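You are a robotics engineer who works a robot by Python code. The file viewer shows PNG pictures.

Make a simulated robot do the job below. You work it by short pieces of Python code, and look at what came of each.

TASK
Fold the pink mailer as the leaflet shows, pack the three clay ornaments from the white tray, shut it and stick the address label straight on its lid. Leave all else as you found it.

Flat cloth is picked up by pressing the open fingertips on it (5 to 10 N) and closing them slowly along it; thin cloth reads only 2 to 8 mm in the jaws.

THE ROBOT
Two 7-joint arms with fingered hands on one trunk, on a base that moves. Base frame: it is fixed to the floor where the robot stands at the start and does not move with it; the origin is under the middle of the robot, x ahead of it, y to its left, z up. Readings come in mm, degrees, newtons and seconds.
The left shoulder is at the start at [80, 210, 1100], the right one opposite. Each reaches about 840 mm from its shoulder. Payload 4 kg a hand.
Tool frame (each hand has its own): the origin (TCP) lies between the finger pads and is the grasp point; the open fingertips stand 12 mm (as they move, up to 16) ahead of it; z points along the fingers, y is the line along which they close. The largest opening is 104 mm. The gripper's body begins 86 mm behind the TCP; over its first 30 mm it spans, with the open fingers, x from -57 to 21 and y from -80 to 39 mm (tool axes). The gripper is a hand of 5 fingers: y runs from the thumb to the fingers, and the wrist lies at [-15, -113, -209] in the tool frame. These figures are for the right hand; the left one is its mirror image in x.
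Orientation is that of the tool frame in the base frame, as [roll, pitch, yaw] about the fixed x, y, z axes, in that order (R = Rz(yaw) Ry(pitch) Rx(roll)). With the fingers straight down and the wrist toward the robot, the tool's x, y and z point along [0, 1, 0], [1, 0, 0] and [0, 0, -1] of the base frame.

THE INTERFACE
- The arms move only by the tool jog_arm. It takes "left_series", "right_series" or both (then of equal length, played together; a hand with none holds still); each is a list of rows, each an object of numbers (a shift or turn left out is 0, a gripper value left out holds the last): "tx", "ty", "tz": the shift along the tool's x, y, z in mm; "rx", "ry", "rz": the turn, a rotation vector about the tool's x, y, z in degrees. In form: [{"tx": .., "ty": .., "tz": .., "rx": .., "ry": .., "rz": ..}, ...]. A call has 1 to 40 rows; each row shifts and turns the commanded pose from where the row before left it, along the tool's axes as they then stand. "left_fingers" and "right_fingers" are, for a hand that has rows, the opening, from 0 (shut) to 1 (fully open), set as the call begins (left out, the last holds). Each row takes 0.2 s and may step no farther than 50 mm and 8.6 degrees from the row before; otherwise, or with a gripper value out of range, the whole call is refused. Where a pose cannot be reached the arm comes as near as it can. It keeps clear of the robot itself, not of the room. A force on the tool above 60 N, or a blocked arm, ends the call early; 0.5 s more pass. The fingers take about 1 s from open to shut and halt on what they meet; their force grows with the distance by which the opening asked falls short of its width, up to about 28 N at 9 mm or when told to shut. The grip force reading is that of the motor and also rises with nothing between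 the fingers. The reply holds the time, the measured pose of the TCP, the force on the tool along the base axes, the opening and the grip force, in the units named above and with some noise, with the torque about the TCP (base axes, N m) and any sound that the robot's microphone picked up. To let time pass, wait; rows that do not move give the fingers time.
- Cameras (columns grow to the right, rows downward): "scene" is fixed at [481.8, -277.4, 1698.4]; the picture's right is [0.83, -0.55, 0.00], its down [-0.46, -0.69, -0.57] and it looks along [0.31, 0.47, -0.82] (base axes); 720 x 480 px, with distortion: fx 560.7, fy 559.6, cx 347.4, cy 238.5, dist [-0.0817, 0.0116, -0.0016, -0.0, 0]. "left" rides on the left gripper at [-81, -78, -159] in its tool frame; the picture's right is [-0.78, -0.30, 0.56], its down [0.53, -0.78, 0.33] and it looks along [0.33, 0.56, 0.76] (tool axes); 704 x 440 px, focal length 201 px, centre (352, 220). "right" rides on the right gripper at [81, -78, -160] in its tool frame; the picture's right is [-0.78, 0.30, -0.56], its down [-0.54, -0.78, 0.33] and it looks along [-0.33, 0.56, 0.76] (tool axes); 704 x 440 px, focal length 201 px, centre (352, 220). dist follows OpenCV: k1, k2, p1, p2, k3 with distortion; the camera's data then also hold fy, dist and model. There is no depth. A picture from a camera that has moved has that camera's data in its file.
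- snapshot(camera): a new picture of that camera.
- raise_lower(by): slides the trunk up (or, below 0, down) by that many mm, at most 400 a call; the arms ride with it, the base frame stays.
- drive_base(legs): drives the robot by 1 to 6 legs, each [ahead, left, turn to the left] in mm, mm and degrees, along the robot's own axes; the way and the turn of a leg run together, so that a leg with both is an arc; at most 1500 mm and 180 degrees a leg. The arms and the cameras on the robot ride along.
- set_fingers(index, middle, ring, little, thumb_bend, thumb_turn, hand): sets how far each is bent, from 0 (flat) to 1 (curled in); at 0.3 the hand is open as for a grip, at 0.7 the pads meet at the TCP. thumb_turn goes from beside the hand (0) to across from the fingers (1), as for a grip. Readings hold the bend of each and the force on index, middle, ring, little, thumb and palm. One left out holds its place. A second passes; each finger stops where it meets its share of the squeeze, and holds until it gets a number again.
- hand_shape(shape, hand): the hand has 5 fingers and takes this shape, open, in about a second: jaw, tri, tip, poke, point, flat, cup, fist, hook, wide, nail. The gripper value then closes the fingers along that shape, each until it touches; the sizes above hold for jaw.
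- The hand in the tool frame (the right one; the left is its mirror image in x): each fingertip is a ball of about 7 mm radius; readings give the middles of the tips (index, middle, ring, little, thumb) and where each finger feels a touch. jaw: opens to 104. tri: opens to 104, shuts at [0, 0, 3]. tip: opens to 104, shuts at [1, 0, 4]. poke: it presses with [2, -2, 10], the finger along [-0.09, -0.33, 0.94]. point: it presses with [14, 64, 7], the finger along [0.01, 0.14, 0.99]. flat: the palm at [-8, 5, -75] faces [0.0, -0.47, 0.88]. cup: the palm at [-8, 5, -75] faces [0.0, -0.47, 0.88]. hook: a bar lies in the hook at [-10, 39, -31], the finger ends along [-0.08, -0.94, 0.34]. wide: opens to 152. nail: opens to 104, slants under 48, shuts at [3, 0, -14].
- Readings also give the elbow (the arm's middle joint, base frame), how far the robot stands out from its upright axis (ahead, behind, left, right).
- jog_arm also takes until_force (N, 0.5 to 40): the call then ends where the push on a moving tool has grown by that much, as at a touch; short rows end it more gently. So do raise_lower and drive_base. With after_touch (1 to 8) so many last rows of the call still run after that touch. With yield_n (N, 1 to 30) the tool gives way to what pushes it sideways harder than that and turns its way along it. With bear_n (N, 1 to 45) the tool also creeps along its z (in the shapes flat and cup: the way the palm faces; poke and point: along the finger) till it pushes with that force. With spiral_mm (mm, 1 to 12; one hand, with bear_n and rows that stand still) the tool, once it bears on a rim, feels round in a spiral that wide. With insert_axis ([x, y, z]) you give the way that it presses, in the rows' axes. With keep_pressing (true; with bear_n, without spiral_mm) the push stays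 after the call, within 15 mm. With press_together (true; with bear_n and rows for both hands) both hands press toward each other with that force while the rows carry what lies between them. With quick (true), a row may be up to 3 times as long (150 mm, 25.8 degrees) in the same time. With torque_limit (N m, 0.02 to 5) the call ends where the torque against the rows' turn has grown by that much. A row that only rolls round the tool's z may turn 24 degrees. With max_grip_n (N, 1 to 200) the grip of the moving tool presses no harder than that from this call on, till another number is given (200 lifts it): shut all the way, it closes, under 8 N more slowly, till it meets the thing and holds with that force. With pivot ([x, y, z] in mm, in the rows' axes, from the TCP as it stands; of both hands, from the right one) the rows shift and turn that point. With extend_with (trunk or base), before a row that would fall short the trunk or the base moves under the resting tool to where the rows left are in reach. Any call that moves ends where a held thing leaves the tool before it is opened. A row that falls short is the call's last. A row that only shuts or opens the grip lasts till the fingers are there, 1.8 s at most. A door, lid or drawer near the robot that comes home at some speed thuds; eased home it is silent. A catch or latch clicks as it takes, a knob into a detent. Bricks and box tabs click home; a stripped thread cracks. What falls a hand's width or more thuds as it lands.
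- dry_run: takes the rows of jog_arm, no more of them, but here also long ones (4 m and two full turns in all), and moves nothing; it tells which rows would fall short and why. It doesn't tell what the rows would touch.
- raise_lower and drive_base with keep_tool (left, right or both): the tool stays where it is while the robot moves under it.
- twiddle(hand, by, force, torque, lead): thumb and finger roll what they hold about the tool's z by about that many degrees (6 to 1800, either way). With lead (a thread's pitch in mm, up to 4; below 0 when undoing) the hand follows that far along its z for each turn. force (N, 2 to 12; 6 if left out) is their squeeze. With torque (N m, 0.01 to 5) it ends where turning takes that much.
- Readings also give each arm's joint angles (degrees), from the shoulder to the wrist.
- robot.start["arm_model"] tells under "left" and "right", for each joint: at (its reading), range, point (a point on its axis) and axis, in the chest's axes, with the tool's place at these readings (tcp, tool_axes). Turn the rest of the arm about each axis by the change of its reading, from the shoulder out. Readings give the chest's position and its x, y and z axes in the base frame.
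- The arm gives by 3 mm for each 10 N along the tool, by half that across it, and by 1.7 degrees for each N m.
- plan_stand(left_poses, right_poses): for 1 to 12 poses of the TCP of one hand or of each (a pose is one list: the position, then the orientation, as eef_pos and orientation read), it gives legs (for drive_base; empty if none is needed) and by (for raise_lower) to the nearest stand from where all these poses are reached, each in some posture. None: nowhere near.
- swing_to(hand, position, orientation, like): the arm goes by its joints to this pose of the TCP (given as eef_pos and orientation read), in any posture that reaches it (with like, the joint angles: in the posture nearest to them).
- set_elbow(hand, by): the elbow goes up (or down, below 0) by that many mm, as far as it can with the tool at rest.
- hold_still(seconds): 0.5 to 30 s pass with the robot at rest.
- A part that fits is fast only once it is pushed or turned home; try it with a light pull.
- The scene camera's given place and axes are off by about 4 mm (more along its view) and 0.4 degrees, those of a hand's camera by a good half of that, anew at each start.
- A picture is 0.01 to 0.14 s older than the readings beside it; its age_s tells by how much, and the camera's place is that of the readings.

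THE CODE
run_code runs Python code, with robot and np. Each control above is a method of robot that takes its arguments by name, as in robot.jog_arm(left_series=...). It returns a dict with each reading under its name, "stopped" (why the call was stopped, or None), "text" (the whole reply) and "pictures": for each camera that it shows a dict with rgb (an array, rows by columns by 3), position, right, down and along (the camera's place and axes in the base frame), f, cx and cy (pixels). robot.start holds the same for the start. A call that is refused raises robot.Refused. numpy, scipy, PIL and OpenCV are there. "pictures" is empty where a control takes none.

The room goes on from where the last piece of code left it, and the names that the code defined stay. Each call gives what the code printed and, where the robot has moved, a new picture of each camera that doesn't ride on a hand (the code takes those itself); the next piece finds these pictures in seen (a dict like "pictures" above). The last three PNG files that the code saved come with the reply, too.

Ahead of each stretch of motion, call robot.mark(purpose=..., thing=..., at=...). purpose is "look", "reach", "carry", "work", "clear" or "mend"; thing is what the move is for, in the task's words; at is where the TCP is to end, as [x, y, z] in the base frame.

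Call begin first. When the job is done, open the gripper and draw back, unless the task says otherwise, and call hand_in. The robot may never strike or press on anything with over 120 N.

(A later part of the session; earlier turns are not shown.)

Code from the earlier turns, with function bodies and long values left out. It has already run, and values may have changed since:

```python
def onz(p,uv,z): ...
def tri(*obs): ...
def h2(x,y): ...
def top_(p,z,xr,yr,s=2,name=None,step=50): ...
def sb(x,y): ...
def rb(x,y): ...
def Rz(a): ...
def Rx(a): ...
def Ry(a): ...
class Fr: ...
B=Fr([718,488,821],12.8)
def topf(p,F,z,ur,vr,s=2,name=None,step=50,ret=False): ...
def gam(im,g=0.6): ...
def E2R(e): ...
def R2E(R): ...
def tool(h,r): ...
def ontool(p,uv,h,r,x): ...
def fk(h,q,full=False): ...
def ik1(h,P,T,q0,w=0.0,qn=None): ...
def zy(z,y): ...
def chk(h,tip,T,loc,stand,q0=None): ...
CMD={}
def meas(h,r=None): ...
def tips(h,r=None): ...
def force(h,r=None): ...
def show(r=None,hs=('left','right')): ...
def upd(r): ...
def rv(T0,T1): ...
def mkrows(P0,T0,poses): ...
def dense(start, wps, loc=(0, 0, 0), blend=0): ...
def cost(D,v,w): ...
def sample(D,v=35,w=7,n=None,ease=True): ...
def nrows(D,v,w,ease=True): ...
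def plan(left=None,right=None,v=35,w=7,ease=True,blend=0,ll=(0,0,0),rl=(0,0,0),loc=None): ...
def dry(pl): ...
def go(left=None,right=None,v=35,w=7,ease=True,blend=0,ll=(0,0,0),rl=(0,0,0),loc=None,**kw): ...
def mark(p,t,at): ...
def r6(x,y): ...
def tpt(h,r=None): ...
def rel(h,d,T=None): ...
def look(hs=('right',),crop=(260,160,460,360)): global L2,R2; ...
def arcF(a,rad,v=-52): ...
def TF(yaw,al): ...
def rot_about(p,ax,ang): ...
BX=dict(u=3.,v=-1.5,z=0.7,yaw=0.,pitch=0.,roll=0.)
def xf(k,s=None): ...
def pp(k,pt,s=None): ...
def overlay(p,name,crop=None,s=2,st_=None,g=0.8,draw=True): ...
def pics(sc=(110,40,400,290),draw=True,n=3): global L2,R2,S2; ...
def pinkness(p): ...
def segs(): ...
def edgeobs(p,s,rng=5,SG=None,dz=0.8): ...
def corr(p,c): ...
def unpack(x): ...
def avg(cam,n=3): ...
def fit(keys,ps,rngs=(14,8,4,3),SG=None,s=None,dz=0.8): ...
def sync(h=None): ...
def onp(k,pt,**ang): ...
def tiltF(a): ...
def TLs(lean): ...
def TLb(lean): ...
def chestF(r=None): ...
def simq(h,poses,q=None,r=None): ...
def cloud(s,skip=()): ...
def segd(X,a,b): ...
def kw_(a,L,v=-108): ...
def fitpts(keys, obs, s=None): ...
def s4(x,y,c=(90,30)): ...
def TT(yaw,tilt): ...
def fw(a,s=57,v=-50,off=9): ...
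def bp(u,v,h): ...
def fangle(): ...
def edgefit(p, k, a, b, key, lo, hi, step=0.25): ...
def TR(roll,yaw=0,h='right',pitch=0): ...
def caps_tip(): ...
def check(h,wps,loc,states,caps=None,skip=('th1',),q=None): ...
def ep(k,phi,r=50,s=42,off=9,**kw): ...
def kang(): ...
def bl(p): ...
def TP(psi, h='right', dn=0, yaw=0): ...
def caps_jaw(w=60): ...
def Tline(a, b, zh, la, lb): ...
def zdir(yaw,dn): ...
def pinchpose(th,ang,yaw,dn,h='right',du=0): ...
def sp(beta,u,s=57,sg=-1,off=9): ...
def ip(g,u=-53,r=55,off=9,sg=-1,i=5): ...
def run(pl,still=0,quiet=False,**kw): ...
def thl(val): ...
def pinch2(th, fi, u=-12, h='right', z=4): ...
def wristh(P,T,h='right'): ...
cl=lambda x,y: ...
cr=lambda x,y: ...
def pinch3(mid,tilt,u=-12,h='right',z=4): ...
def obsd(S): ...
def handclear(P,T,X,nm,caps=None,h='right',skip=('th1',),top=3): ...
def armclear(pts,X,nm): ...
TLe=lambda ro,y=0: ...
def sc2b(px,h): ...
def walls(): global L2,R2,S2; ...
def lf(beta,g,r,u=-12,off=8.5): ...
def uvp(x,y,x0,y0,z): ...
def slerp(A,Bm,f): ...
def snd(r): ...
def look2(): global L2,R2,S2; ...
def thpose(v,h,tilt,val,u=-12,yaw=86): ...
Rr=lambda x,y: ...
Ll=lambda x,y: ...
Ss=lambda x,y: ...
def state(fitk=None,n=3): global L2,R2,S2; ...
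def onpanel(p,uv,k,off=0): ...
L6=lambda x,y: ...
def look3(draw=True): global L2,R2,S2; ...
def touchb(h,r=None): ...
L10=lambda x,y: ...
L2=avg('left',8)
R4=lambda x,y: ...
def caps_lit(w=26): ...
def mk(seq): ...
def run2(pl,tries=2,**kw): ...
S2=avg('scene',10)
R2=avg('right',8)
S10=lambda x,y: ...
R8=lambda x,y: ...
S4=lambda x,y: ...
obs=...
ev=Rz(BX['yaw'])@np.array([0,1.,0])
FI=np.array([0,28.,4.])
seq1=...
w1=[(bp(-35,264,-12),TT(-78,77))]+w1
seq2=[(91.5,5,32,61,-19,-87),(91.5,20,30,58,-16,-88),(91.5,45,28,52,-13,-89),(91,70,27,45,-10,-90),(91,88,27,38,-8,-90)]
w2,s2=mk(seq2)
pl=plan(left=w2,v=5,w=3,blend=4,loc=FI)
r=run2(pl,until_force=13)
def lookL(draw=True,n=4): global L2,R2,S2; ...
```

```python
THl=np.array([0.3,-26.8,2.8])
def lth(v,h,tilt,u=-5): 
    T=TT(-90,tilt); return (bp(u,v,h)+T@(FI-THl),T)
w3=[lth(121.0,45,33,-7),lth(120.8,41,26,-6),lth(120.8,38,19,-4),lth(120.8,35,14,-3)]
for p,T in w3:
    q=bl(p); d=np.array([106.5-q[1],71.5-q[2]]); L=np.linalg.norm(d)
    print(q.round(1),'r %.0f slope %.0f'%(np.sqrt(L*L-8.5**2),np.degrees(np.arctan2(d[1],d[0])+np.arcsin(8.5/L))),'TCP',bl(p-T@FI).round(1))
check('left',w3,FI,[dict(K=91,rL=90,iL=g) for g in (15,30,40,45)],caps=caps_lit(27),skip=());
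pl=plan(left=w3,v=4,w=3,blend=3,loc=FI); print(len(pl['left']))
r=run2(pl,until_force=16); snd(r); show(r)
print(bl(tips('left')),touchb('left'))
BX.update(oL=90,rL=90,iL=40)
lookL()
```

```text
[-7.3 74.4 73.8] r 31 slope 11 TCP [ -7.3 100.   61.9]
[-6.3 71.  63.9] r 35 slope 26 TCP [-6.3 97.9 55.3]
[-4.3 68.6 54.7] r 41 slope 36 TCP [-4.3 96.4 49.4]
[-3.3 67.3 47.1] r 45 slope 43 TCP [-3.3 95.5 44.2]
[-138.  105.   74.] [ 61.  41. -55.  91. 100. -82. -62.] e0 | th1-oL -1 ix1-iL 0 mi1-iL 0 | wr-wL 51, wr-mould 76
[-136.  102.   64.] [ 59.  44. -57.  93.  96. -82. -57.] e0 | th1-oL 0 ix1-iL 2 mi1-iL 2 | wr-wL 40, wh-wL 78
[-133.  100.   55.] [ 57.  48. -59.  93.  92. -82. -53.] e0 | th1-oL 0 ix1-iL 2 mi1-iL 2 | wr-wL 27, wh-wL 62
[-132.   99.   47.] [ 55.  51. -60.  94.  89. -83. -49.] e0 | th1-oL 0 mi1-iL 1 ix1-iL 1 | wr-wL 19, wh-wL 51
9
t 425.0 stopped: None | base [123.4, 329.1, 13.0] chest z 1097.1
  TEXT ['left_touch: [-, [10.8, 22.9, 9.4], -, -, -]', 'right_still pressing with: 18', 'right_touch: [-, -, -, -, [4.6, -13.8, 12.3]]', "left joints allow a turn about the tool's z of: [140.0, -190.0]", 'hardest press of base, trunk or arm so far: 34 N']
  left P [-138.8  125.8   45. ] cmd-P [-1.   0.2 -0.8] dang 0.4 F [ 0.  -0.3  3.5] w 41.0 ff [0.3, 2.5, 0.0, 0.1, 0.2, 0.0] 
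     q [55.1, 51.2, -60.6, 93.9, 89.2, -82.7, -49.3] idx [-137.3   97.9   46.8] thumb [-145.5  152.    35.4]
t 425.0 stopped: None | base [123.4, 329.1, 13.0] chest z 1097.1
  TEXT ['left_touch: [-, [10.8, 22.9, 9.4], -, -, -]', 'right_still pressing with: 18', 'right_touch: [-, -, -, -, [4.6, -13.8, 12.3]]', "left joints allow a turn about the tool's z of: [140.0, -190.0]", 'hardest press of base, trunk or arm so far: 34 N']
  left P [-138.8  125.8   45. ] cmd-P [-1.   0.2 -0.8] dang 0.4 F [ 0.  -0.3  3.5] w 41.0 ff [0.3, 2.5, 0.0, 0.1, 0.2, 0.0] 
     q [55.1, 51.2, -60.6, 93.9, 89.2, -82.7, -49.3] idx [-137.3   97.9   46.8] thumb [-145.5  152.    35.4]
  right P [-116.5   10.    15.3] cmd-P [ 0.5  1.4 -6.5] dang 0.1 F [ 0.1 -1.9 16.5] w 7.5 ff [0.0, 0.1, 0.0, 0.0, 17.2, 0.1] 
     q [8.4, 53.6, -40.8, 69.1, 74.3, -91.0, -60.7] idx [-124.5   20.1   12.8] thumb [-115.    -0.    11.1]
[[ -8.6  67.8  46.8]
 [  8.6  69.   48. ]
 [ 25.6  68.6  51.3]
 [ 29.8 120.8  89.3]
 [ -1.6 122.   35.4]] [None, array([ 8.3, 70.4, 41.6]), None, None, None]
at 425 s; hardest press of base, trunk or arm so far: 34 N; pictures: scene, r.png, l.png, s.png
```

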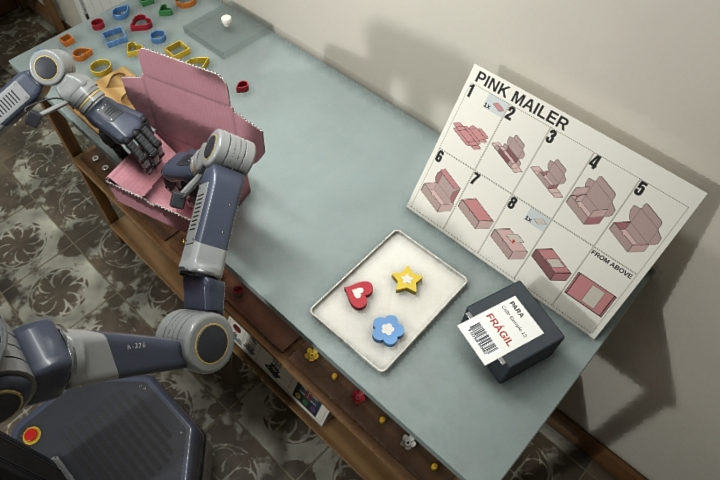

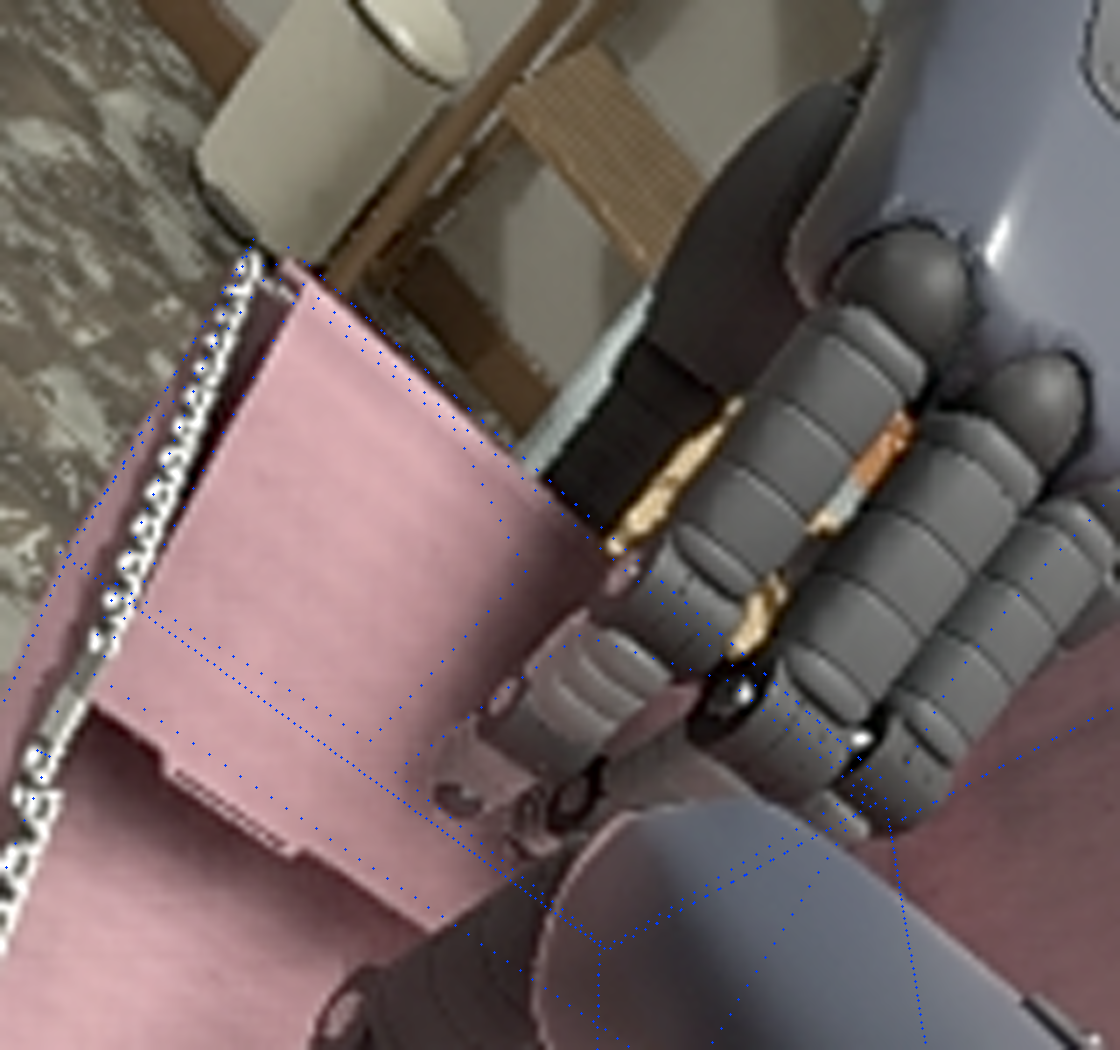

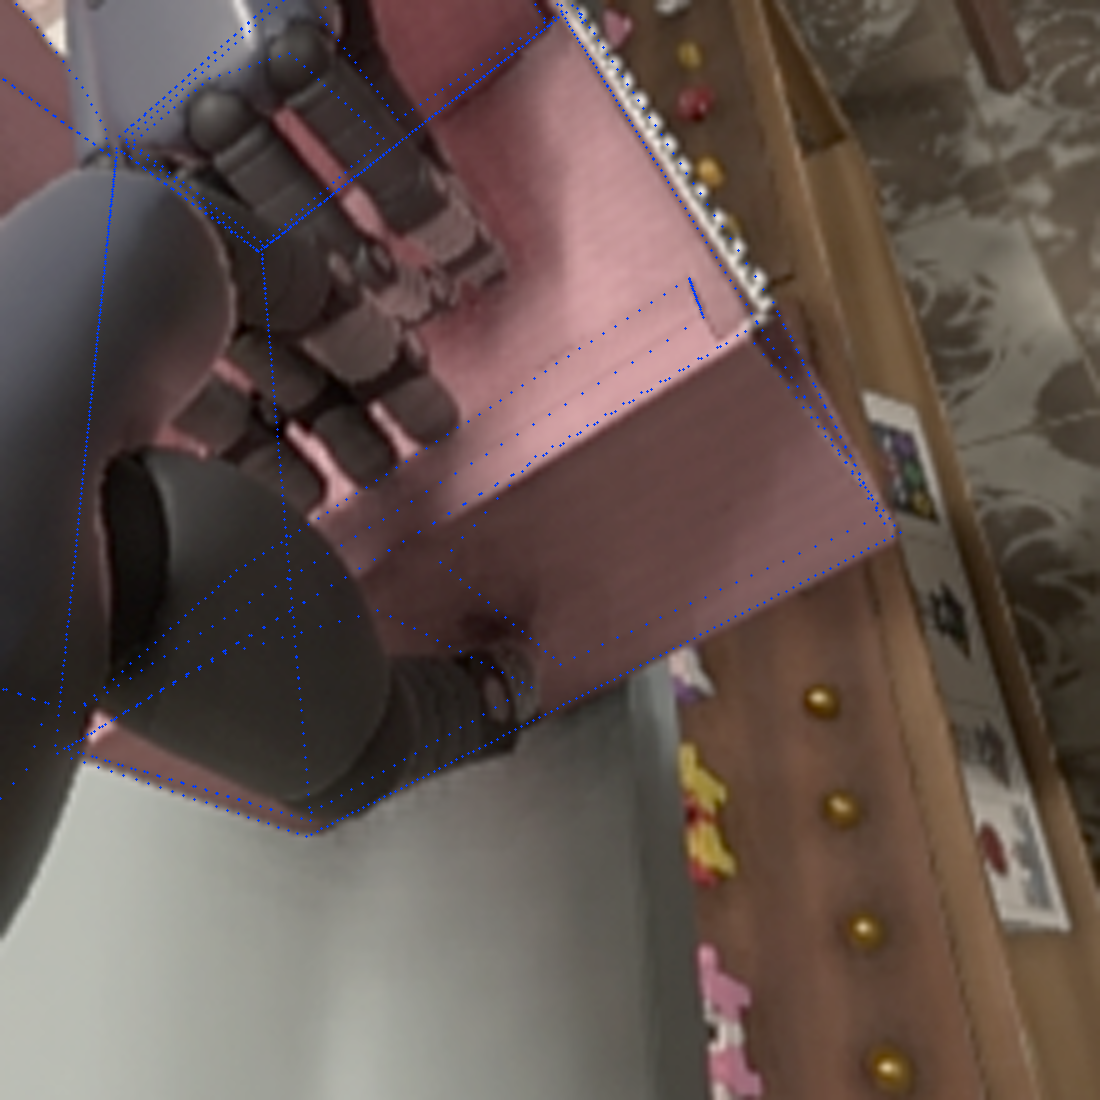

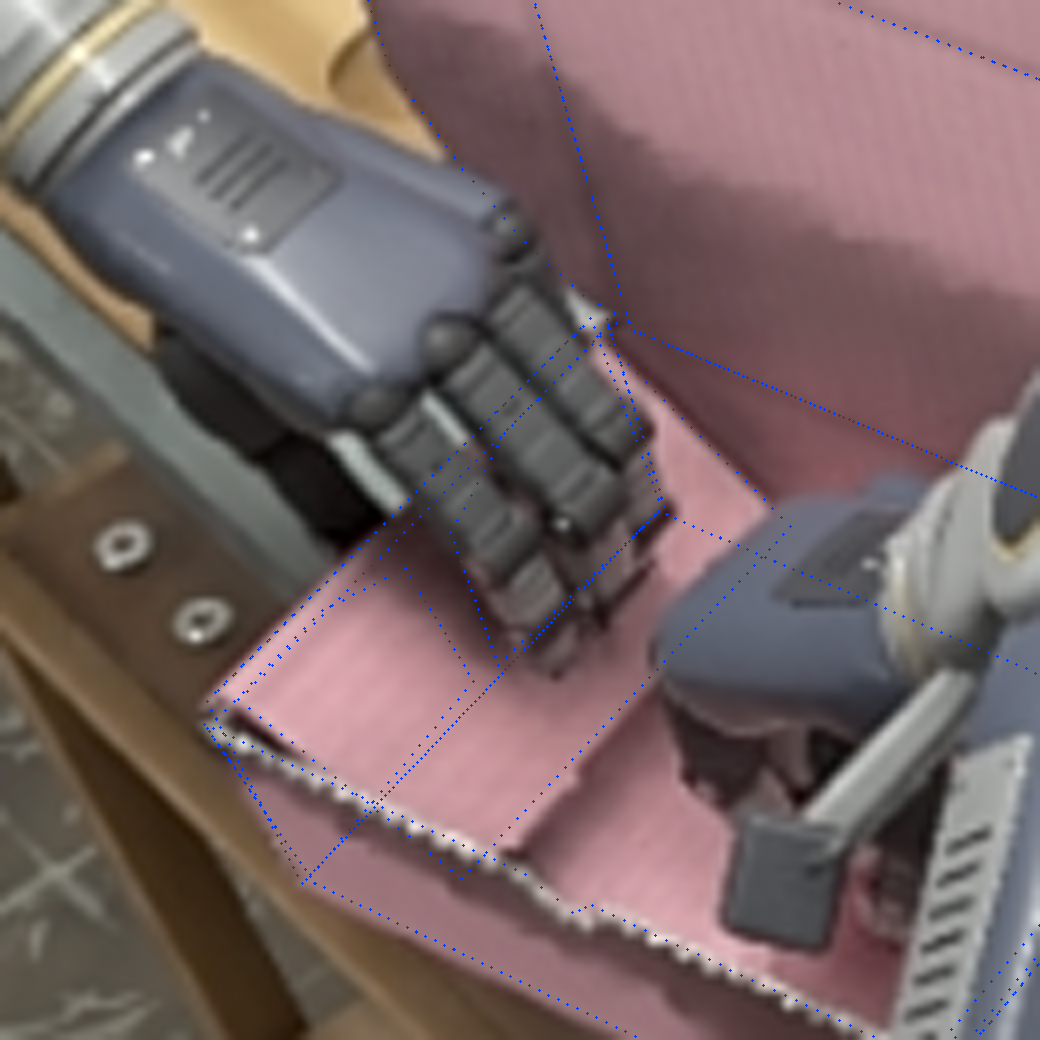

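```python
r=upd(robot.set_fingers(index=0.765,middle=0.765,ring=0.75,thumb_bend=0.61,hand='left')); show(r); snd(r)
print(r['left_bend'],bl(tips('left')),touchb('left'))
BX.update(oL=90,rL=90,iL=88)
lookL(False)
```

```text
t 426.4 stopped: None | base [123.5, 329.1, 13.0] chest z 1097.7
  TEXT ['left_touch: [-, -, [29.8, -3.1, -4.9], -, [0.3, -20.9, 3.8]]', 'right_still pressing with: 18', 'right_touch: [-, -, -, -, [3.5, -13.9, 12.9]]', 'hardest press of base, trunk or arm so far: 34 N']
  left P [-138.3  126.5   44.5] cmd-P [-1.5 -0.5 -0.3] dang 0.7 F [ 0.3 -1.   0.3] w 17.2 ff [0.3, 0.0, 4.0, 0.0, 4.9, 0.0] 
     q [54.9, 51.4, -60.7, 93.6, 89.2, -83.0, -49.3] idx [-144.   121.2   46.6] thumb [-144.7  150.7   35.6]
  right P [-116.2    9.7   15.7] cmd-P [ 0.2  1.7 -6.9] dang 0.1 F [-0.2 -2.9 17.7] w 6.0 ff [0.1, 0.1, 0.0, 0.0, 18.0, 0.1] 
     q [8.3, 53.7, -40.8, 69.1, 74.3, -91.0, -60.6] idx [-124.2   19.8   13.2] thumb [-114.8   -0.3   11.5]
[0.73, 0.61, 0.73, 0.9, 0.58, 1.0] [[ -8.7  92.   46.6]
 [  8.7  77.6  42.7]
 [ 25.9  95.5  52.6]
 [ 30.8 120.8  88.9]
 [ -1.2 120.5  35.6]] [None, None, array([28.1, 99.4, 48.4]), None, array([ -1.3, 114.9,  35.9])]
at 426 s; hardest press of base, trunk or arm so far: 34 N; pictures: scene, r.png, l.png, s.png
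```

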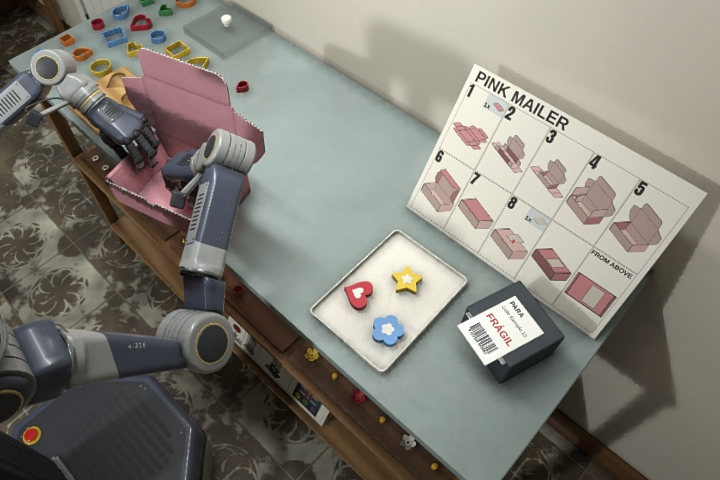

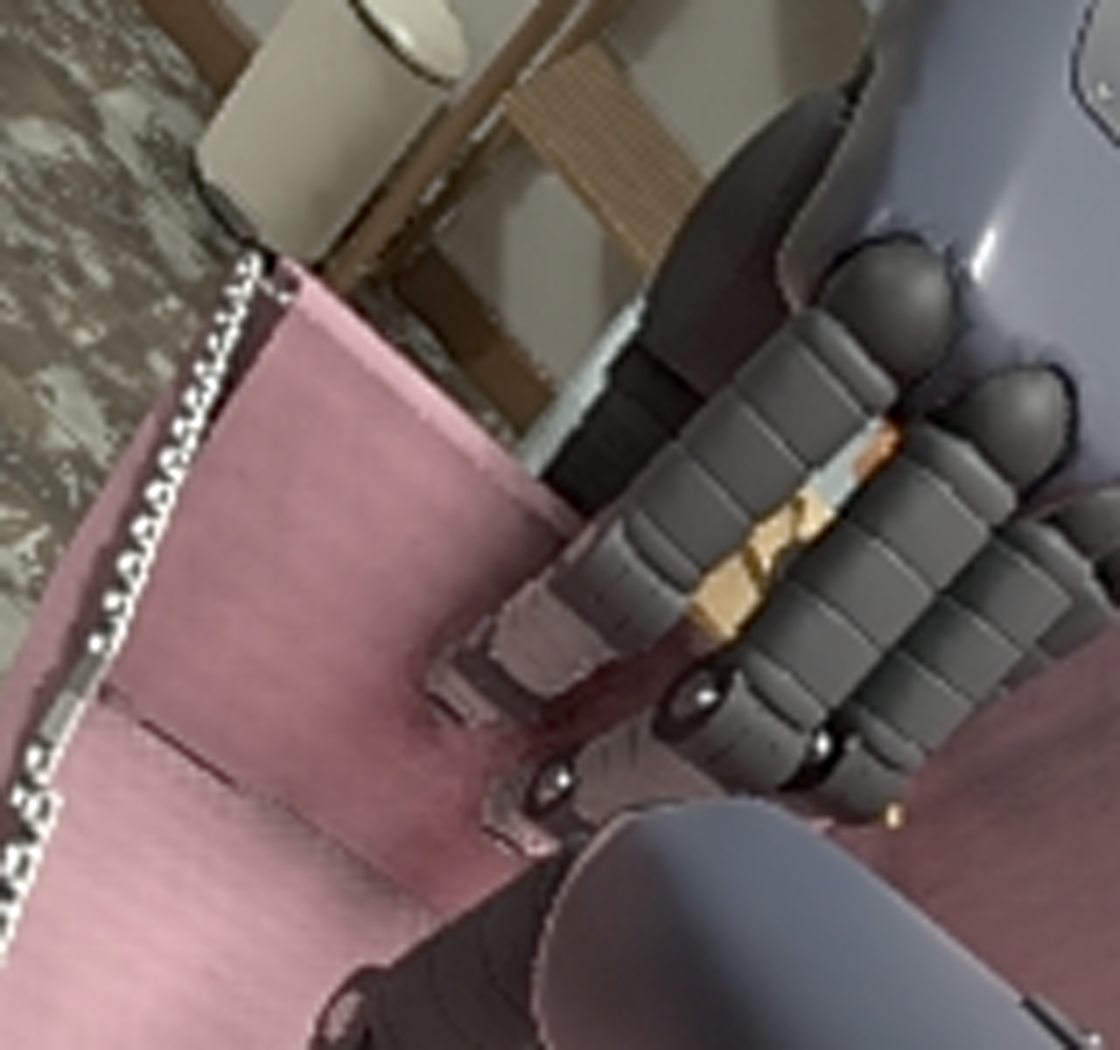

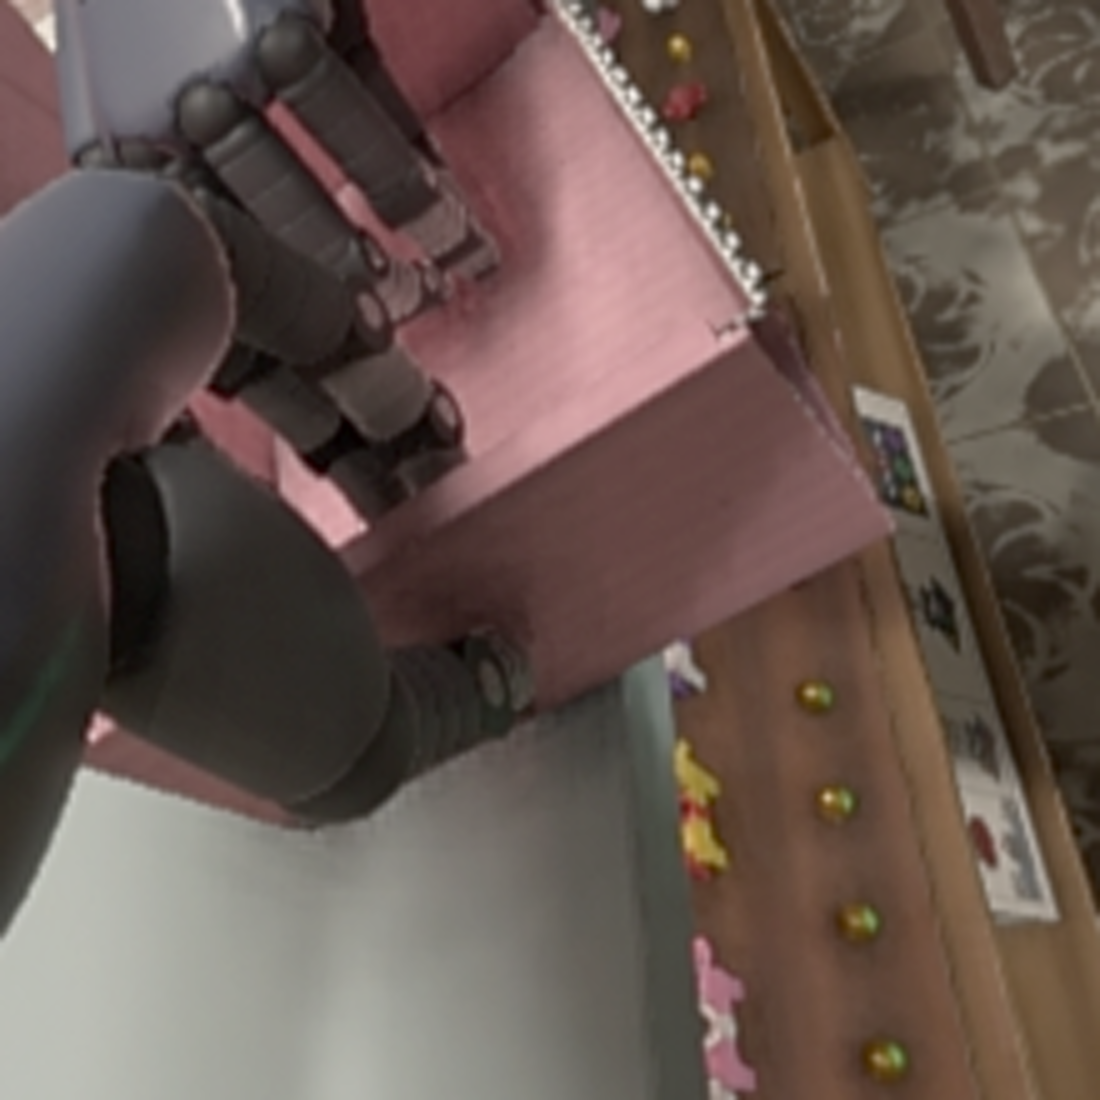

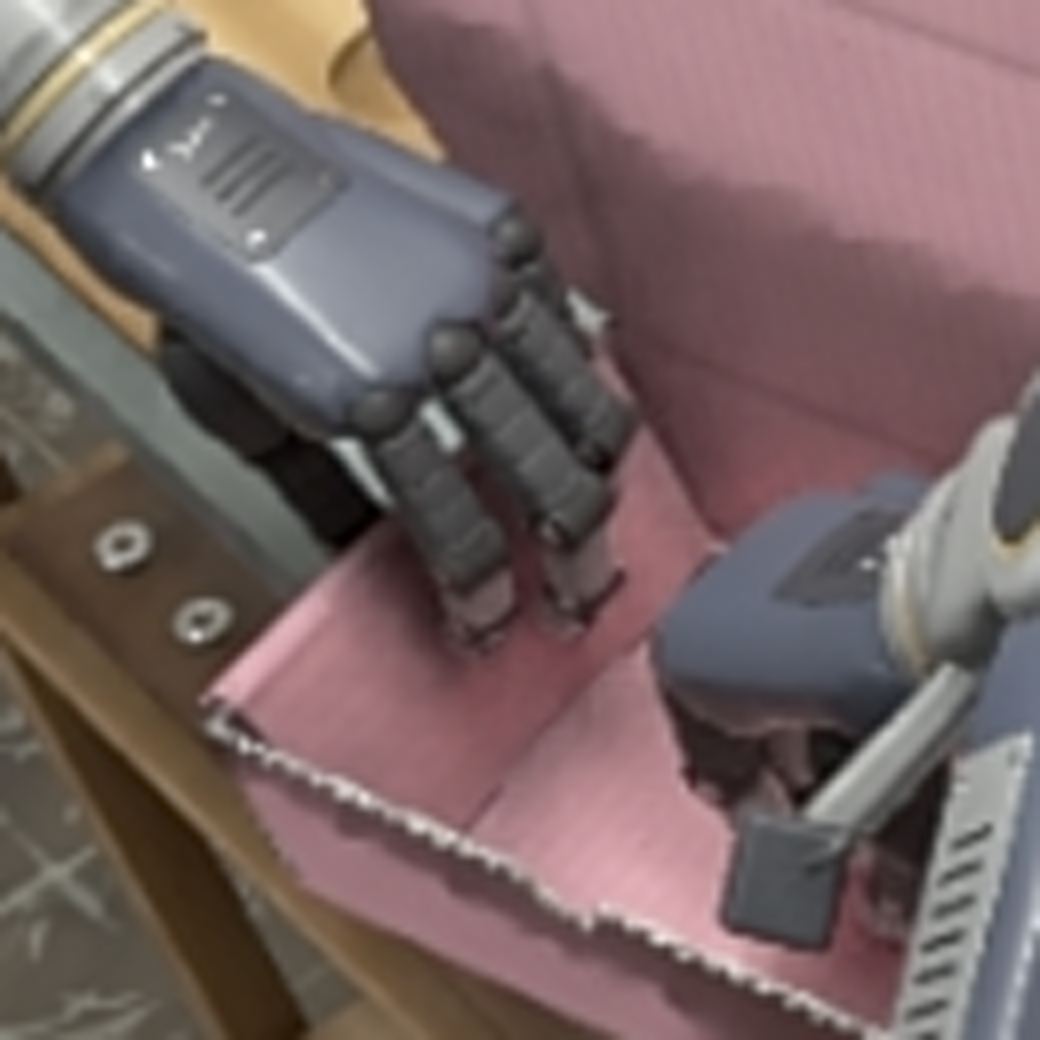

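```python
r=upd(robot.hold_still(seconds=1.0)); show(r,['left']); snd(r)
print(r['left_bend'],bl(tips('left')),touchb('left'))
R2=avg('right',6); overlay(R2,'r.png',(315,95,415,205),10,g=0.6,draw=False)
```

```text
t 427.4 stopped: None | base [123.4, 329.1, 13.0] chest z 1097.8
  TEXT ['left_touch: [[-8.2, -1.6, -1.6], -, [31.5, -3.2, -3.0], -, [0.7, -20.2, 4.6]]', 'right_still pressing with: 18', 'right_touch: [-, -, -, -, [3.4, -13.9, 11.9]]', 'hardest press of base, trunk or arm so far: 34 N']
  left P [-139.7  127.1   45.7] cmd-P [-0.1 -1.1 -1.5] dang 0.8 F [-0.8  1.7  3.2] w 15.0 ff [5.2, 0.1, 11.7, 0.1, 18.3, 0.0] 
     q [54.9, 51.6, -60.6, 93.8, 89.1, -83.0, -49.0] idx [-146.8  123.6   48.1] thumb [-145.2  150.5   35.7]
[0.73, 0.61, 0.73, 0.9, 0.62, 1.0] [[-10.7  95.1  48.1]
 [  7.5  78.6  43.9]
 [ 26.8  95.6  53.8]
 [ 29.4 121.6  90.3]
 [ -1.8 120.5  35.7]] [array([-11.1,  98.5,  46.9]), None, array([ 28.6, 100. ,  47.9]), None, array([ -2. , 115.1,  36.5])]
at 427 s; hardest press of base, trunk or arm so far: 34 N; pictures: scene, r.png
```

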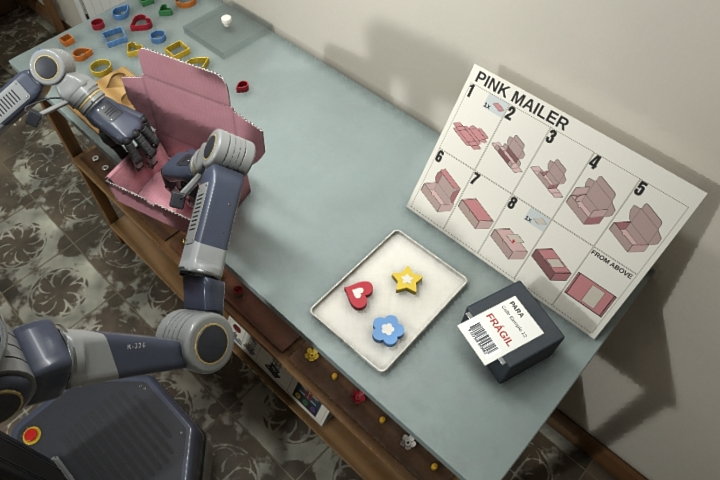

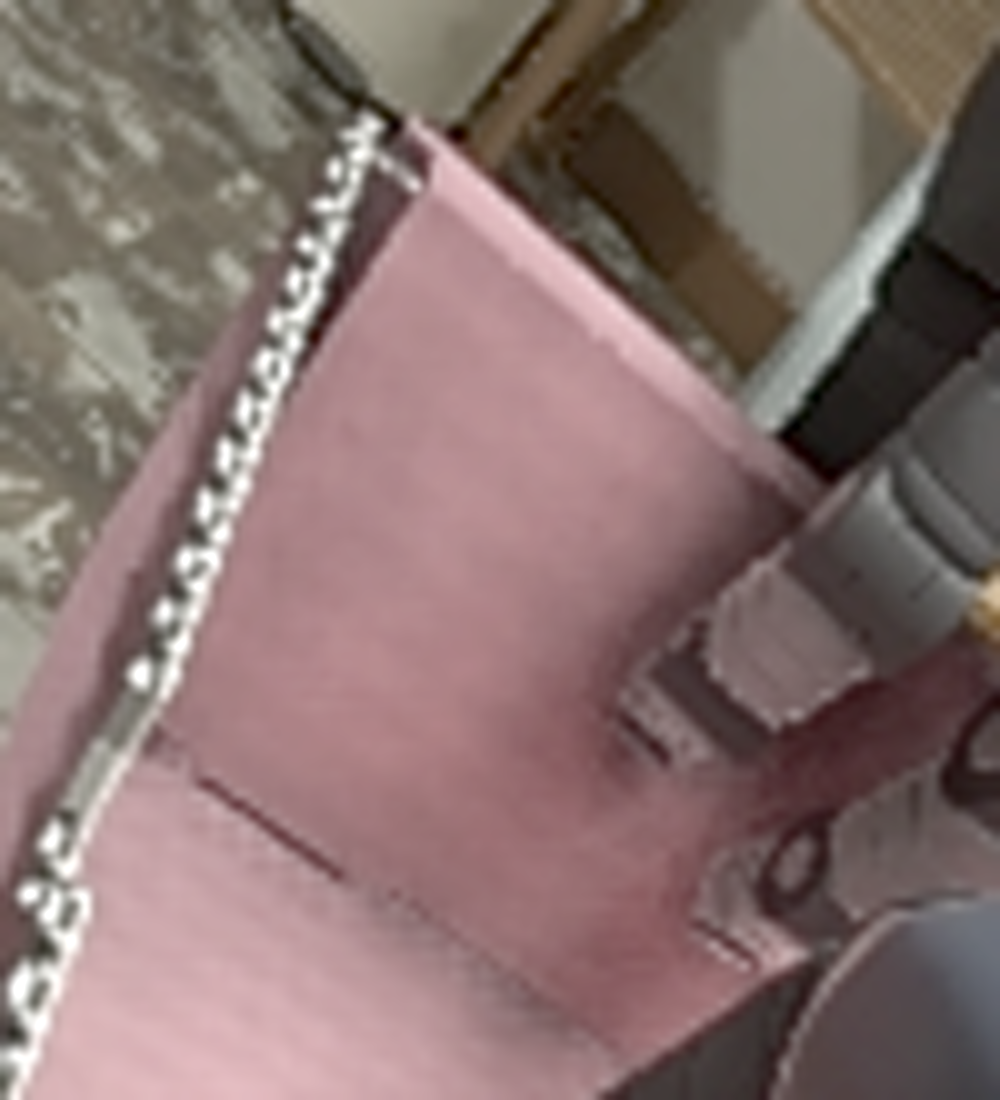

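```python
r=upd(robot.set_fingers(index=0.79,middle=0.78,ring=0.77,thumb_bend=0.72,hand='left')); show(r,['left']); snd(r)
print(r['left_bend'],bl(tips('left')),touchb('left'))
R2=avg('right',6); overlay(R2,'r.png',(315,95,415,205),10,g=0.6,draw=False)
```

```text
t 428.4 stopped: None | base [123.4, 329.2, 13.0] chest z 1099.6
  TEXT ['left_touch: [[-6.5, -5.5, -3.7], [10.2, -5.4, -2.4], [29.0, -5.1, -6.1], -, [1.5, -22.3, 7.3]]', 'right_still pressing with: 18', 'right_touch: [-, -, -, -, [3.2, -13.8, 11.8]]', 'hardest press of base, trunk or arm so far: 34 N']
  left P [-140.3  125.9   46.2] cmd-P [ 0.5  0.1 -2. ] dang 0.8 F [-1.9 -1.4  4.4] w 14.5 ff [5.8, 5.7, 7.8, 0.0, 19.8, 0.0] 
     q [54.8, 51.8, -60.7, 93.9, 89.0, -83.1, -48.4] idx [-146.3  125.2   50.4] thumb [-144.7  150.8   34.5]
[0.74, 0.73, 0.75, 0.9, 0.7, 1.0] [[ -9.8  96.4  50.4]
 [  5.6  96.   47.2]
 [ 23.3  97.7  55.9]
 [ 28.7 120.6  90.7]
 [ -1.2 120.7  34.5]] [array([-10.3, 101.7,  48.6]), array([  6.4, 101.3,  47.2]), array([ 25.2, 101.7,  50.8]), None, array([ -2.3, 115.5,  34. ])]
at 428 s; hardest press of base, trunk or arm so far: 34 N; pictures: scene, r.png
```

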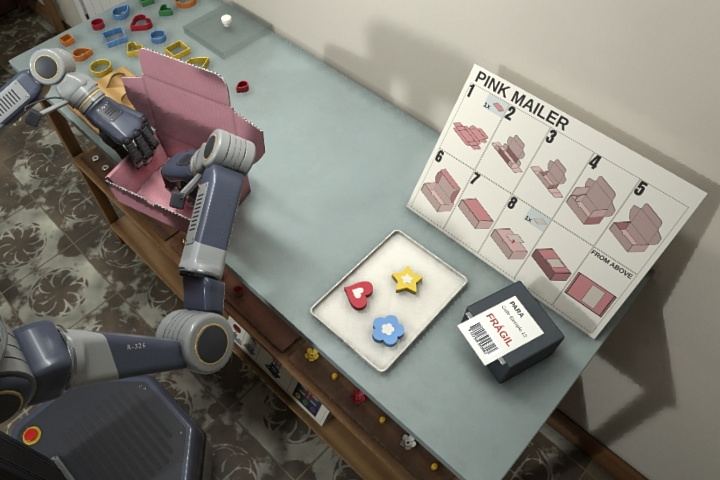

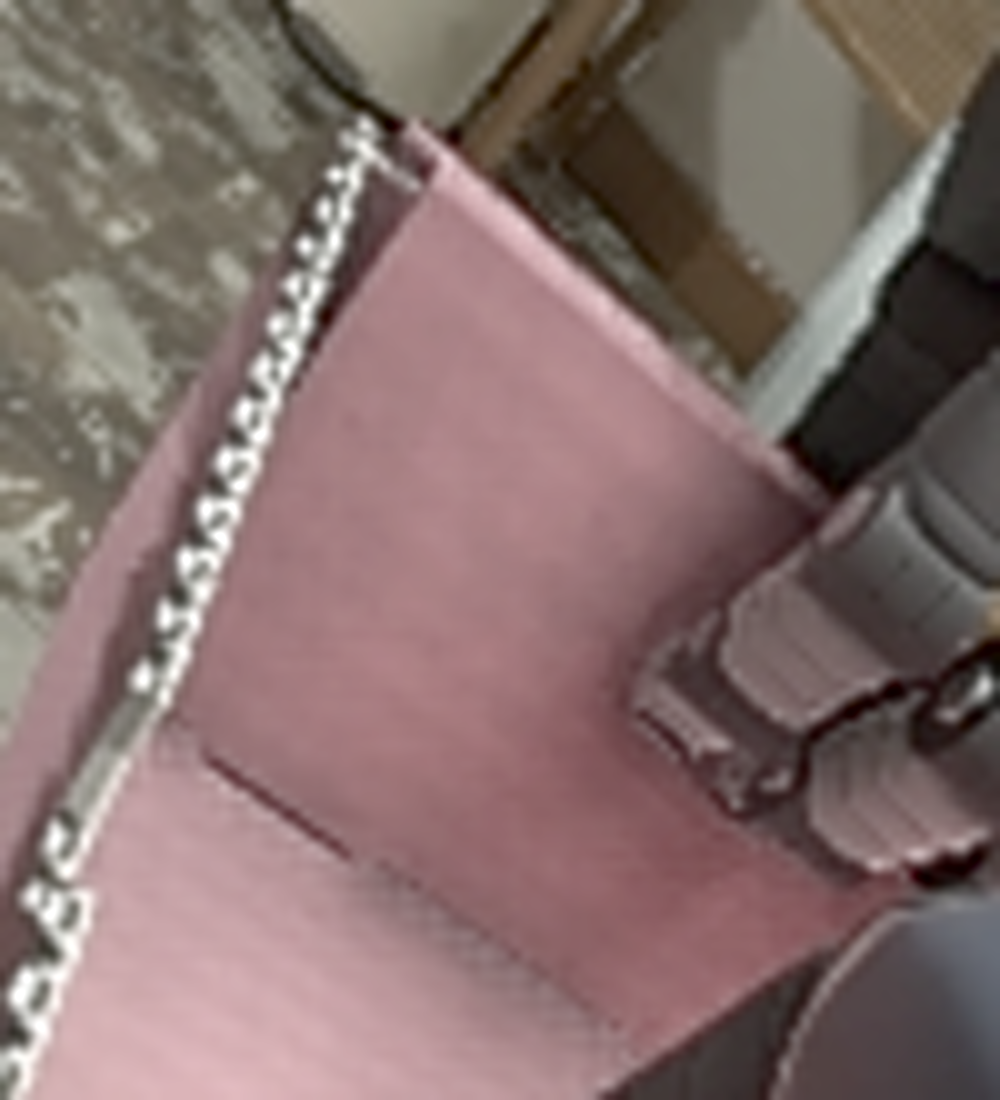

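```python
R10=lambda x,y:uvp(x,y,315,95,10)
def foot(xys):
    for xy in xys: print(xy,bl(B.l(onz(R2,R10(*xy),823.0))).round(1))
foot([(205,760),(352,862),(200,780),(345,878)]); print('slot',bl(B.l(onz(R2,uvp(142,650,315,70,7),823.0))),bl(B.l(onz(R2,uvp(260,732,315,70,7),823.0))))
r=upd(robot.hold_still(seconds=0.5)); show(r,['left']); snd(r)
print(r['left_bend'],bl(tips('left')),touchb('left'))
R2=avg('right',6); overlay(R2,'r.png',(315,95,415,205),10,g=0.6,draw=False)
```

```text
(205, 760) [-47.6  91.9   2. ]
(352, 862) [-23.6  92.    2. ]
(200, 780) [-47.4  87.9   2. ]
(345, 878) [-24.   88.4   2. ]
slot [-51.6 105.6   2. ] [-23.2 106.3   2. ]
t 428.9 stopped: None | base [123.4, 329.1, 13.0] chest z 1099.6
  TEXT ['left_touch: [[-5.8, -5.1, -3.6], [11.4, -5.4, -2.0], [27.4, -5.1, -6.7], -, [2.6, -22.1, 6.7]]', 'right_still pressing with: 18', 'right_touch: [-, -, -, -, [3.6, -13.9, 12.5]]', 'hardest press of base, trunk or arm so far: 34 N']
  left P [-140.4  125.9   46.1] cmd-P [ 0.6  0.1 -1.9] dang 0.8 F [-2.7 -1.4  5.7] w 14.2 ff [6.0, 6.1, 8.1, 0.1, 19.9, 0.0] 
     q [54.8, 51.9, -60.7, 93.9, 89.0, -83.1, -48.3] idx [-146.4  125.2   50.3] thumb [-144.8  150.8   34.4]
[0.74, 0.73, 0.75, 0.9, 0.7, 1.0] [[ -9.9  96.5  50.3]
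 [  7.   95.4  48. ]
 [ 23.2  97.7  55.8]
 [ 28.6 120.6  90.6]
 [ -1.3 120.7  34.4]] [array([ -9.7, 101.4,  48.5]), array([  7.5, 101.2,  46.7]), array([ 23.6, 101.9,  51.3]), None, array([ -1.3, 115.5,  34.5])]
at 429 s; hardest press of base, trunk or arm so far: 34 N; pictures: scene, r.png
```

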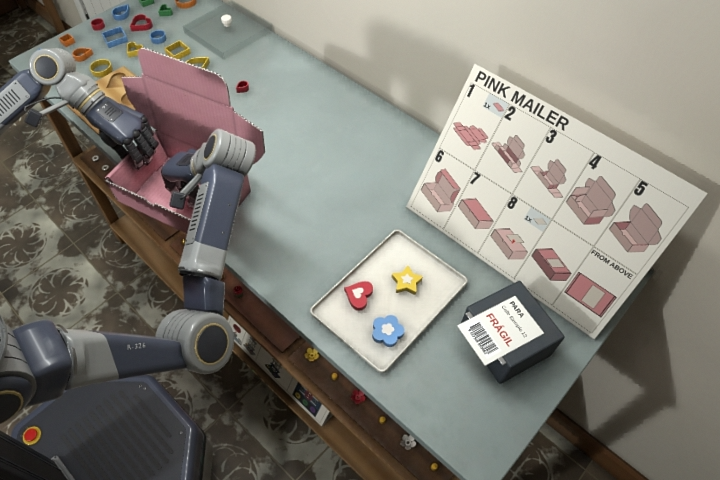

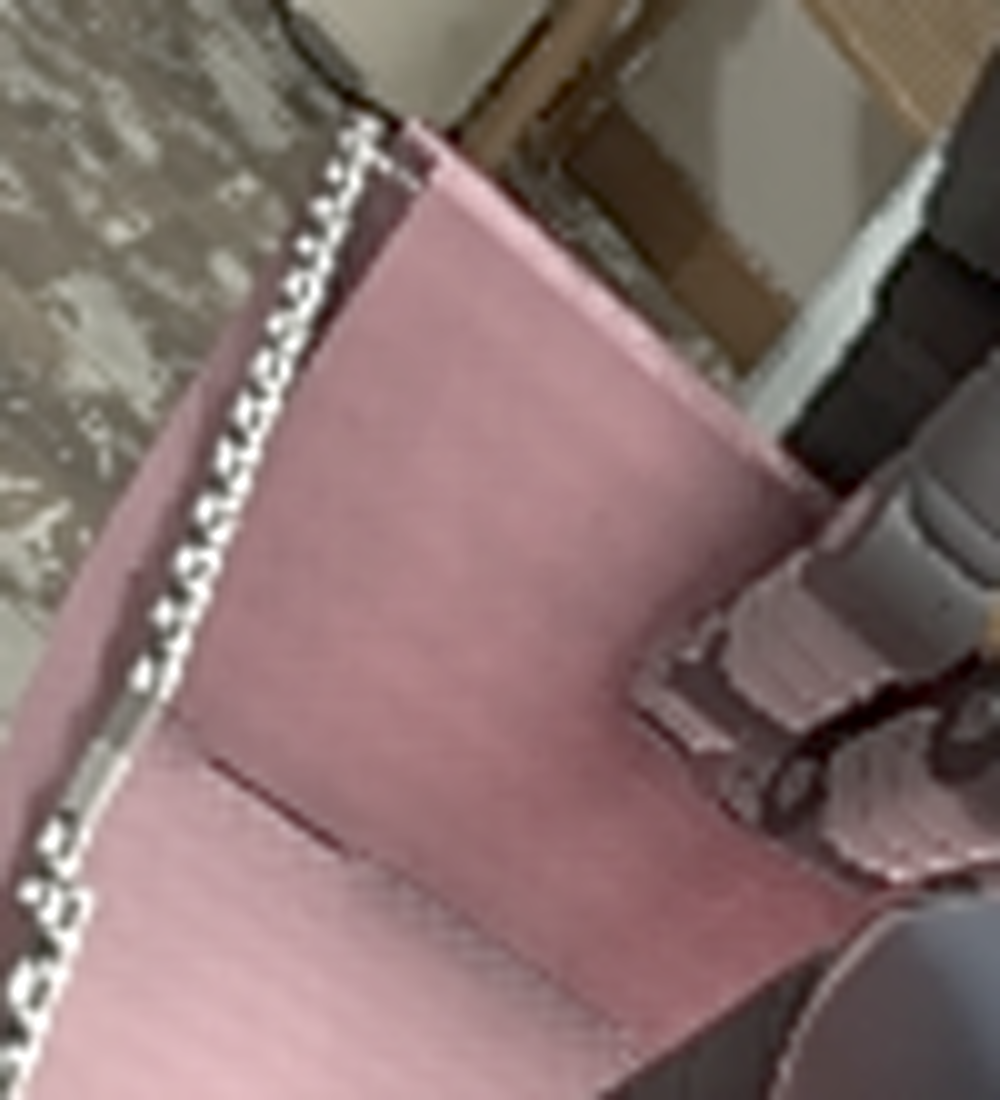

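```python
r=upd(robot.set_fingers(index=0.68,middle=0.68,ring=0.67,little=1.0,thumb_bend=0.64,hand='left')); snd(r)
print(r['left_bend'],r['left_finger forces'],bl(tips('left')),touchb('left'))
P,T=CMD['left']
r=run2(plan(left=[(P+ev*6+[0,0,-5.5],T)],v=4,ease=False),until_force=8); snd(r)
print(r['left_bend'],r['left_finger forces'],bl(tips('left')),touchb('left'))
R2=avg('right',6); overlay(R2,'r.png',(315,95,415,205),10,g=0.6,draw=False)
```

```text
[0.7, 0.62, 0.68, 1.0, 0.56, 1.0] [2.4, 0.0, 0.1, 0.0, 0.1, 0.1] [[ -8.9  83.7  44.4]
 [ 10.1  78.4  40.5]
 [ 27.   82.6  48.2]
 [ 33.2 119.8 105. ]
 [  0.2 126.8  31.6]] [array([-8.8, 87.8, 42. ]), None, None, None, None]
t 431.4 stopped: None | base [123.4, 329.2, 13.0] chest z 1098.3
  TEXT ['left_touch: [[-6.2, 6.3, 4.0], -, -, -, -]', 'right_still pressing with: 18', 'right_touch: [-, -, -, -, [3.0, -13.7, 12.9]]', "left joints allow a turn about the tool's z of: [140.0, -190.0]", 'hardest press of base, trunk or arm so far: 34 N']
  left P [-141.7  131.4   39.9] cmd-P [ 0.3  0.4 -1.2] dang 0.2 F [ 0.9 -2.3  1.4] w 31.5 ff [2.3, 0.0, 0.2, 0.0, 0.1, 0.0] 
     q [56.7, 51.2, -62.0, 94.0, 89.7, -82.4, -50.0] idx [-144.1  118.2   38.8] thumb [-148.6  163.7   27.4]
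[0.67, 0.63, 0.69, 1.0, 0.56, 1.0] [2.3, 0.0, 0.2, 0.0, 0.1, 0.0] [[ -9.6  89.1  38.8]
 [  7.8  86.8  35.8]
 [ 24.4  91.1  44.8]
 [ 32.1 126.9 102.8]
 [ -1.5 134.1  27.4]] [array([-9.9, 94.1, 37.6]), None, None, None, None]
at 432 s; hardest press of base, trunk or arm so far: 34 N; pictures: scene, r.png
```

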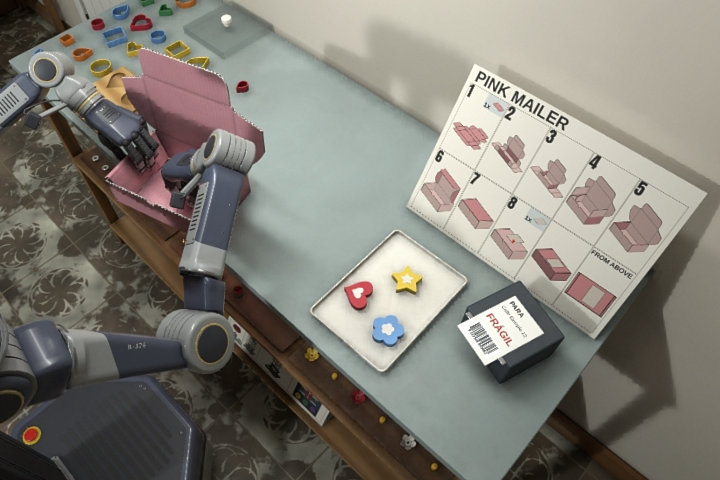

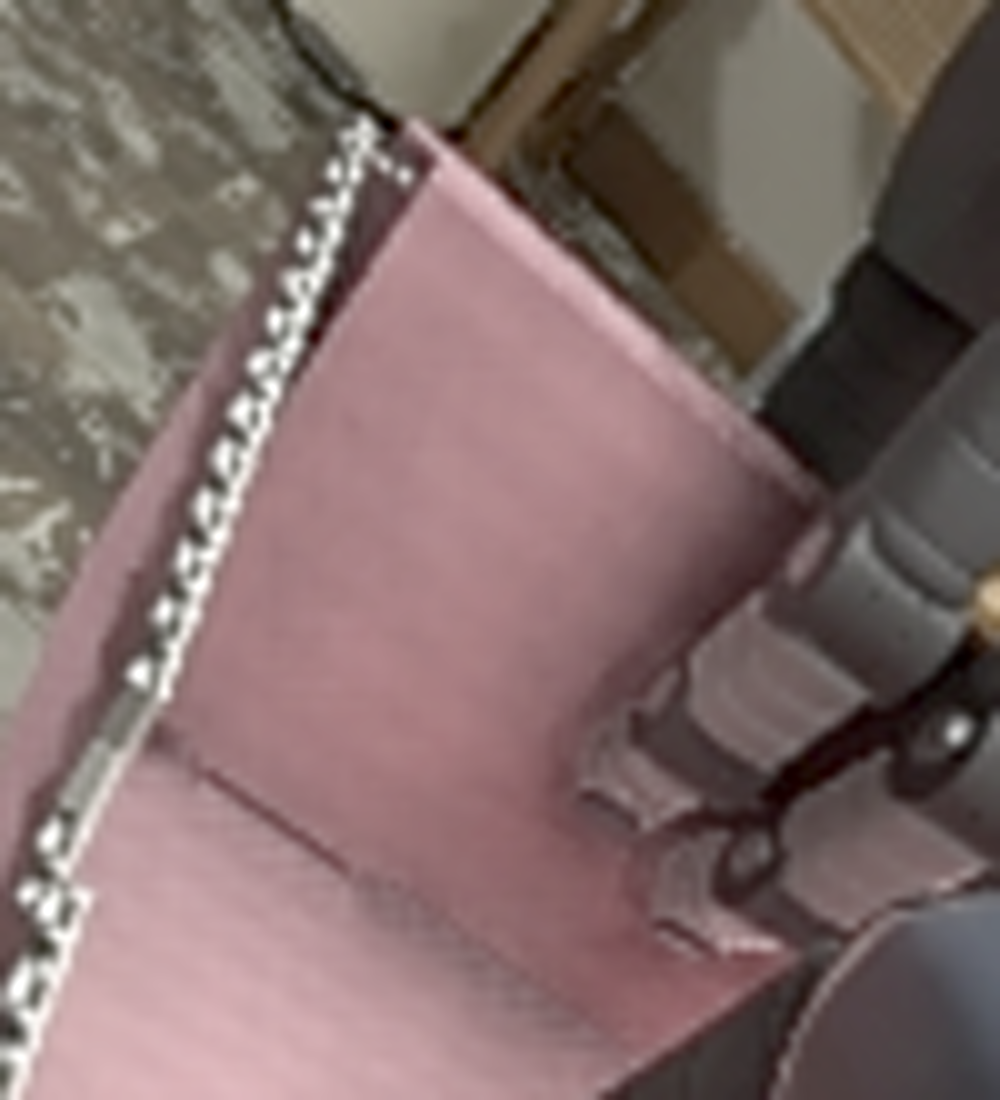

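```python
r=upd(robot.set_fingers(index=0.76,middle=0.76,ring=0.74,thumb_bend=0.82,hand='left')); show(r,['left']); snd(r)
print(r['left_bend'],bl(tips('left')),touchb('left'))
R2=avg('right',6); overlay(R2,'r.png',(315,95,415,205),10,g=0.6,draw=False)
```

```text
t 432.7 stopped: None | base [123.4, 329.2, 13.0] chest z 1097.6
  TEXT ['left_touch: [[-6.8, -2.2, 0.1], [9.5, -3.3, 1.0], [29.1, -0.5, -5.8], -, [1.2, -13.0, 3.7]]', 'right_still pressing with: 18', 'right_touch: [-, -, -, -, [3.6, -15.0, 11.3]]', 'hardest press of base, trunk or arm so far: 34 N']
  left P [-142.7  134.2   36.8] cmd-P [ 1.3 -2.4  1.9] dang 0.9 F [-2.1  1.2  0.8] w 6.8 ff [6.1, 4.1, 11.9, 0.1, 24.0, 0.0] 
     q [56.6, 51.3, -62.1, 93.6, 89.7, -82.8, -50.5] idx [-148.4  130.3   37.3] thumb [-146.2  151.    29. ]
[0.72, 0.72, 0.72, 1.0, 0.63, 1.0] [[-10.4 101.9  37.3]
 [  6.6 102.2  35.8]
 [ 26.1 102.8  42.5]
 [ 32.2 129.1  99.8]
 [ -2.6 121.2  29. ]] [array([-10.7, 106.3,  36.2]), array([  5.6, 107. ,  35. ]), array([ 25.3, 105.6,  42.2]), None, array([ -2.6, 115.9,  30.1])]
at 433 s; hardest press of base, trunk or arm so far: 34 N; pictures: scene, r.png
```

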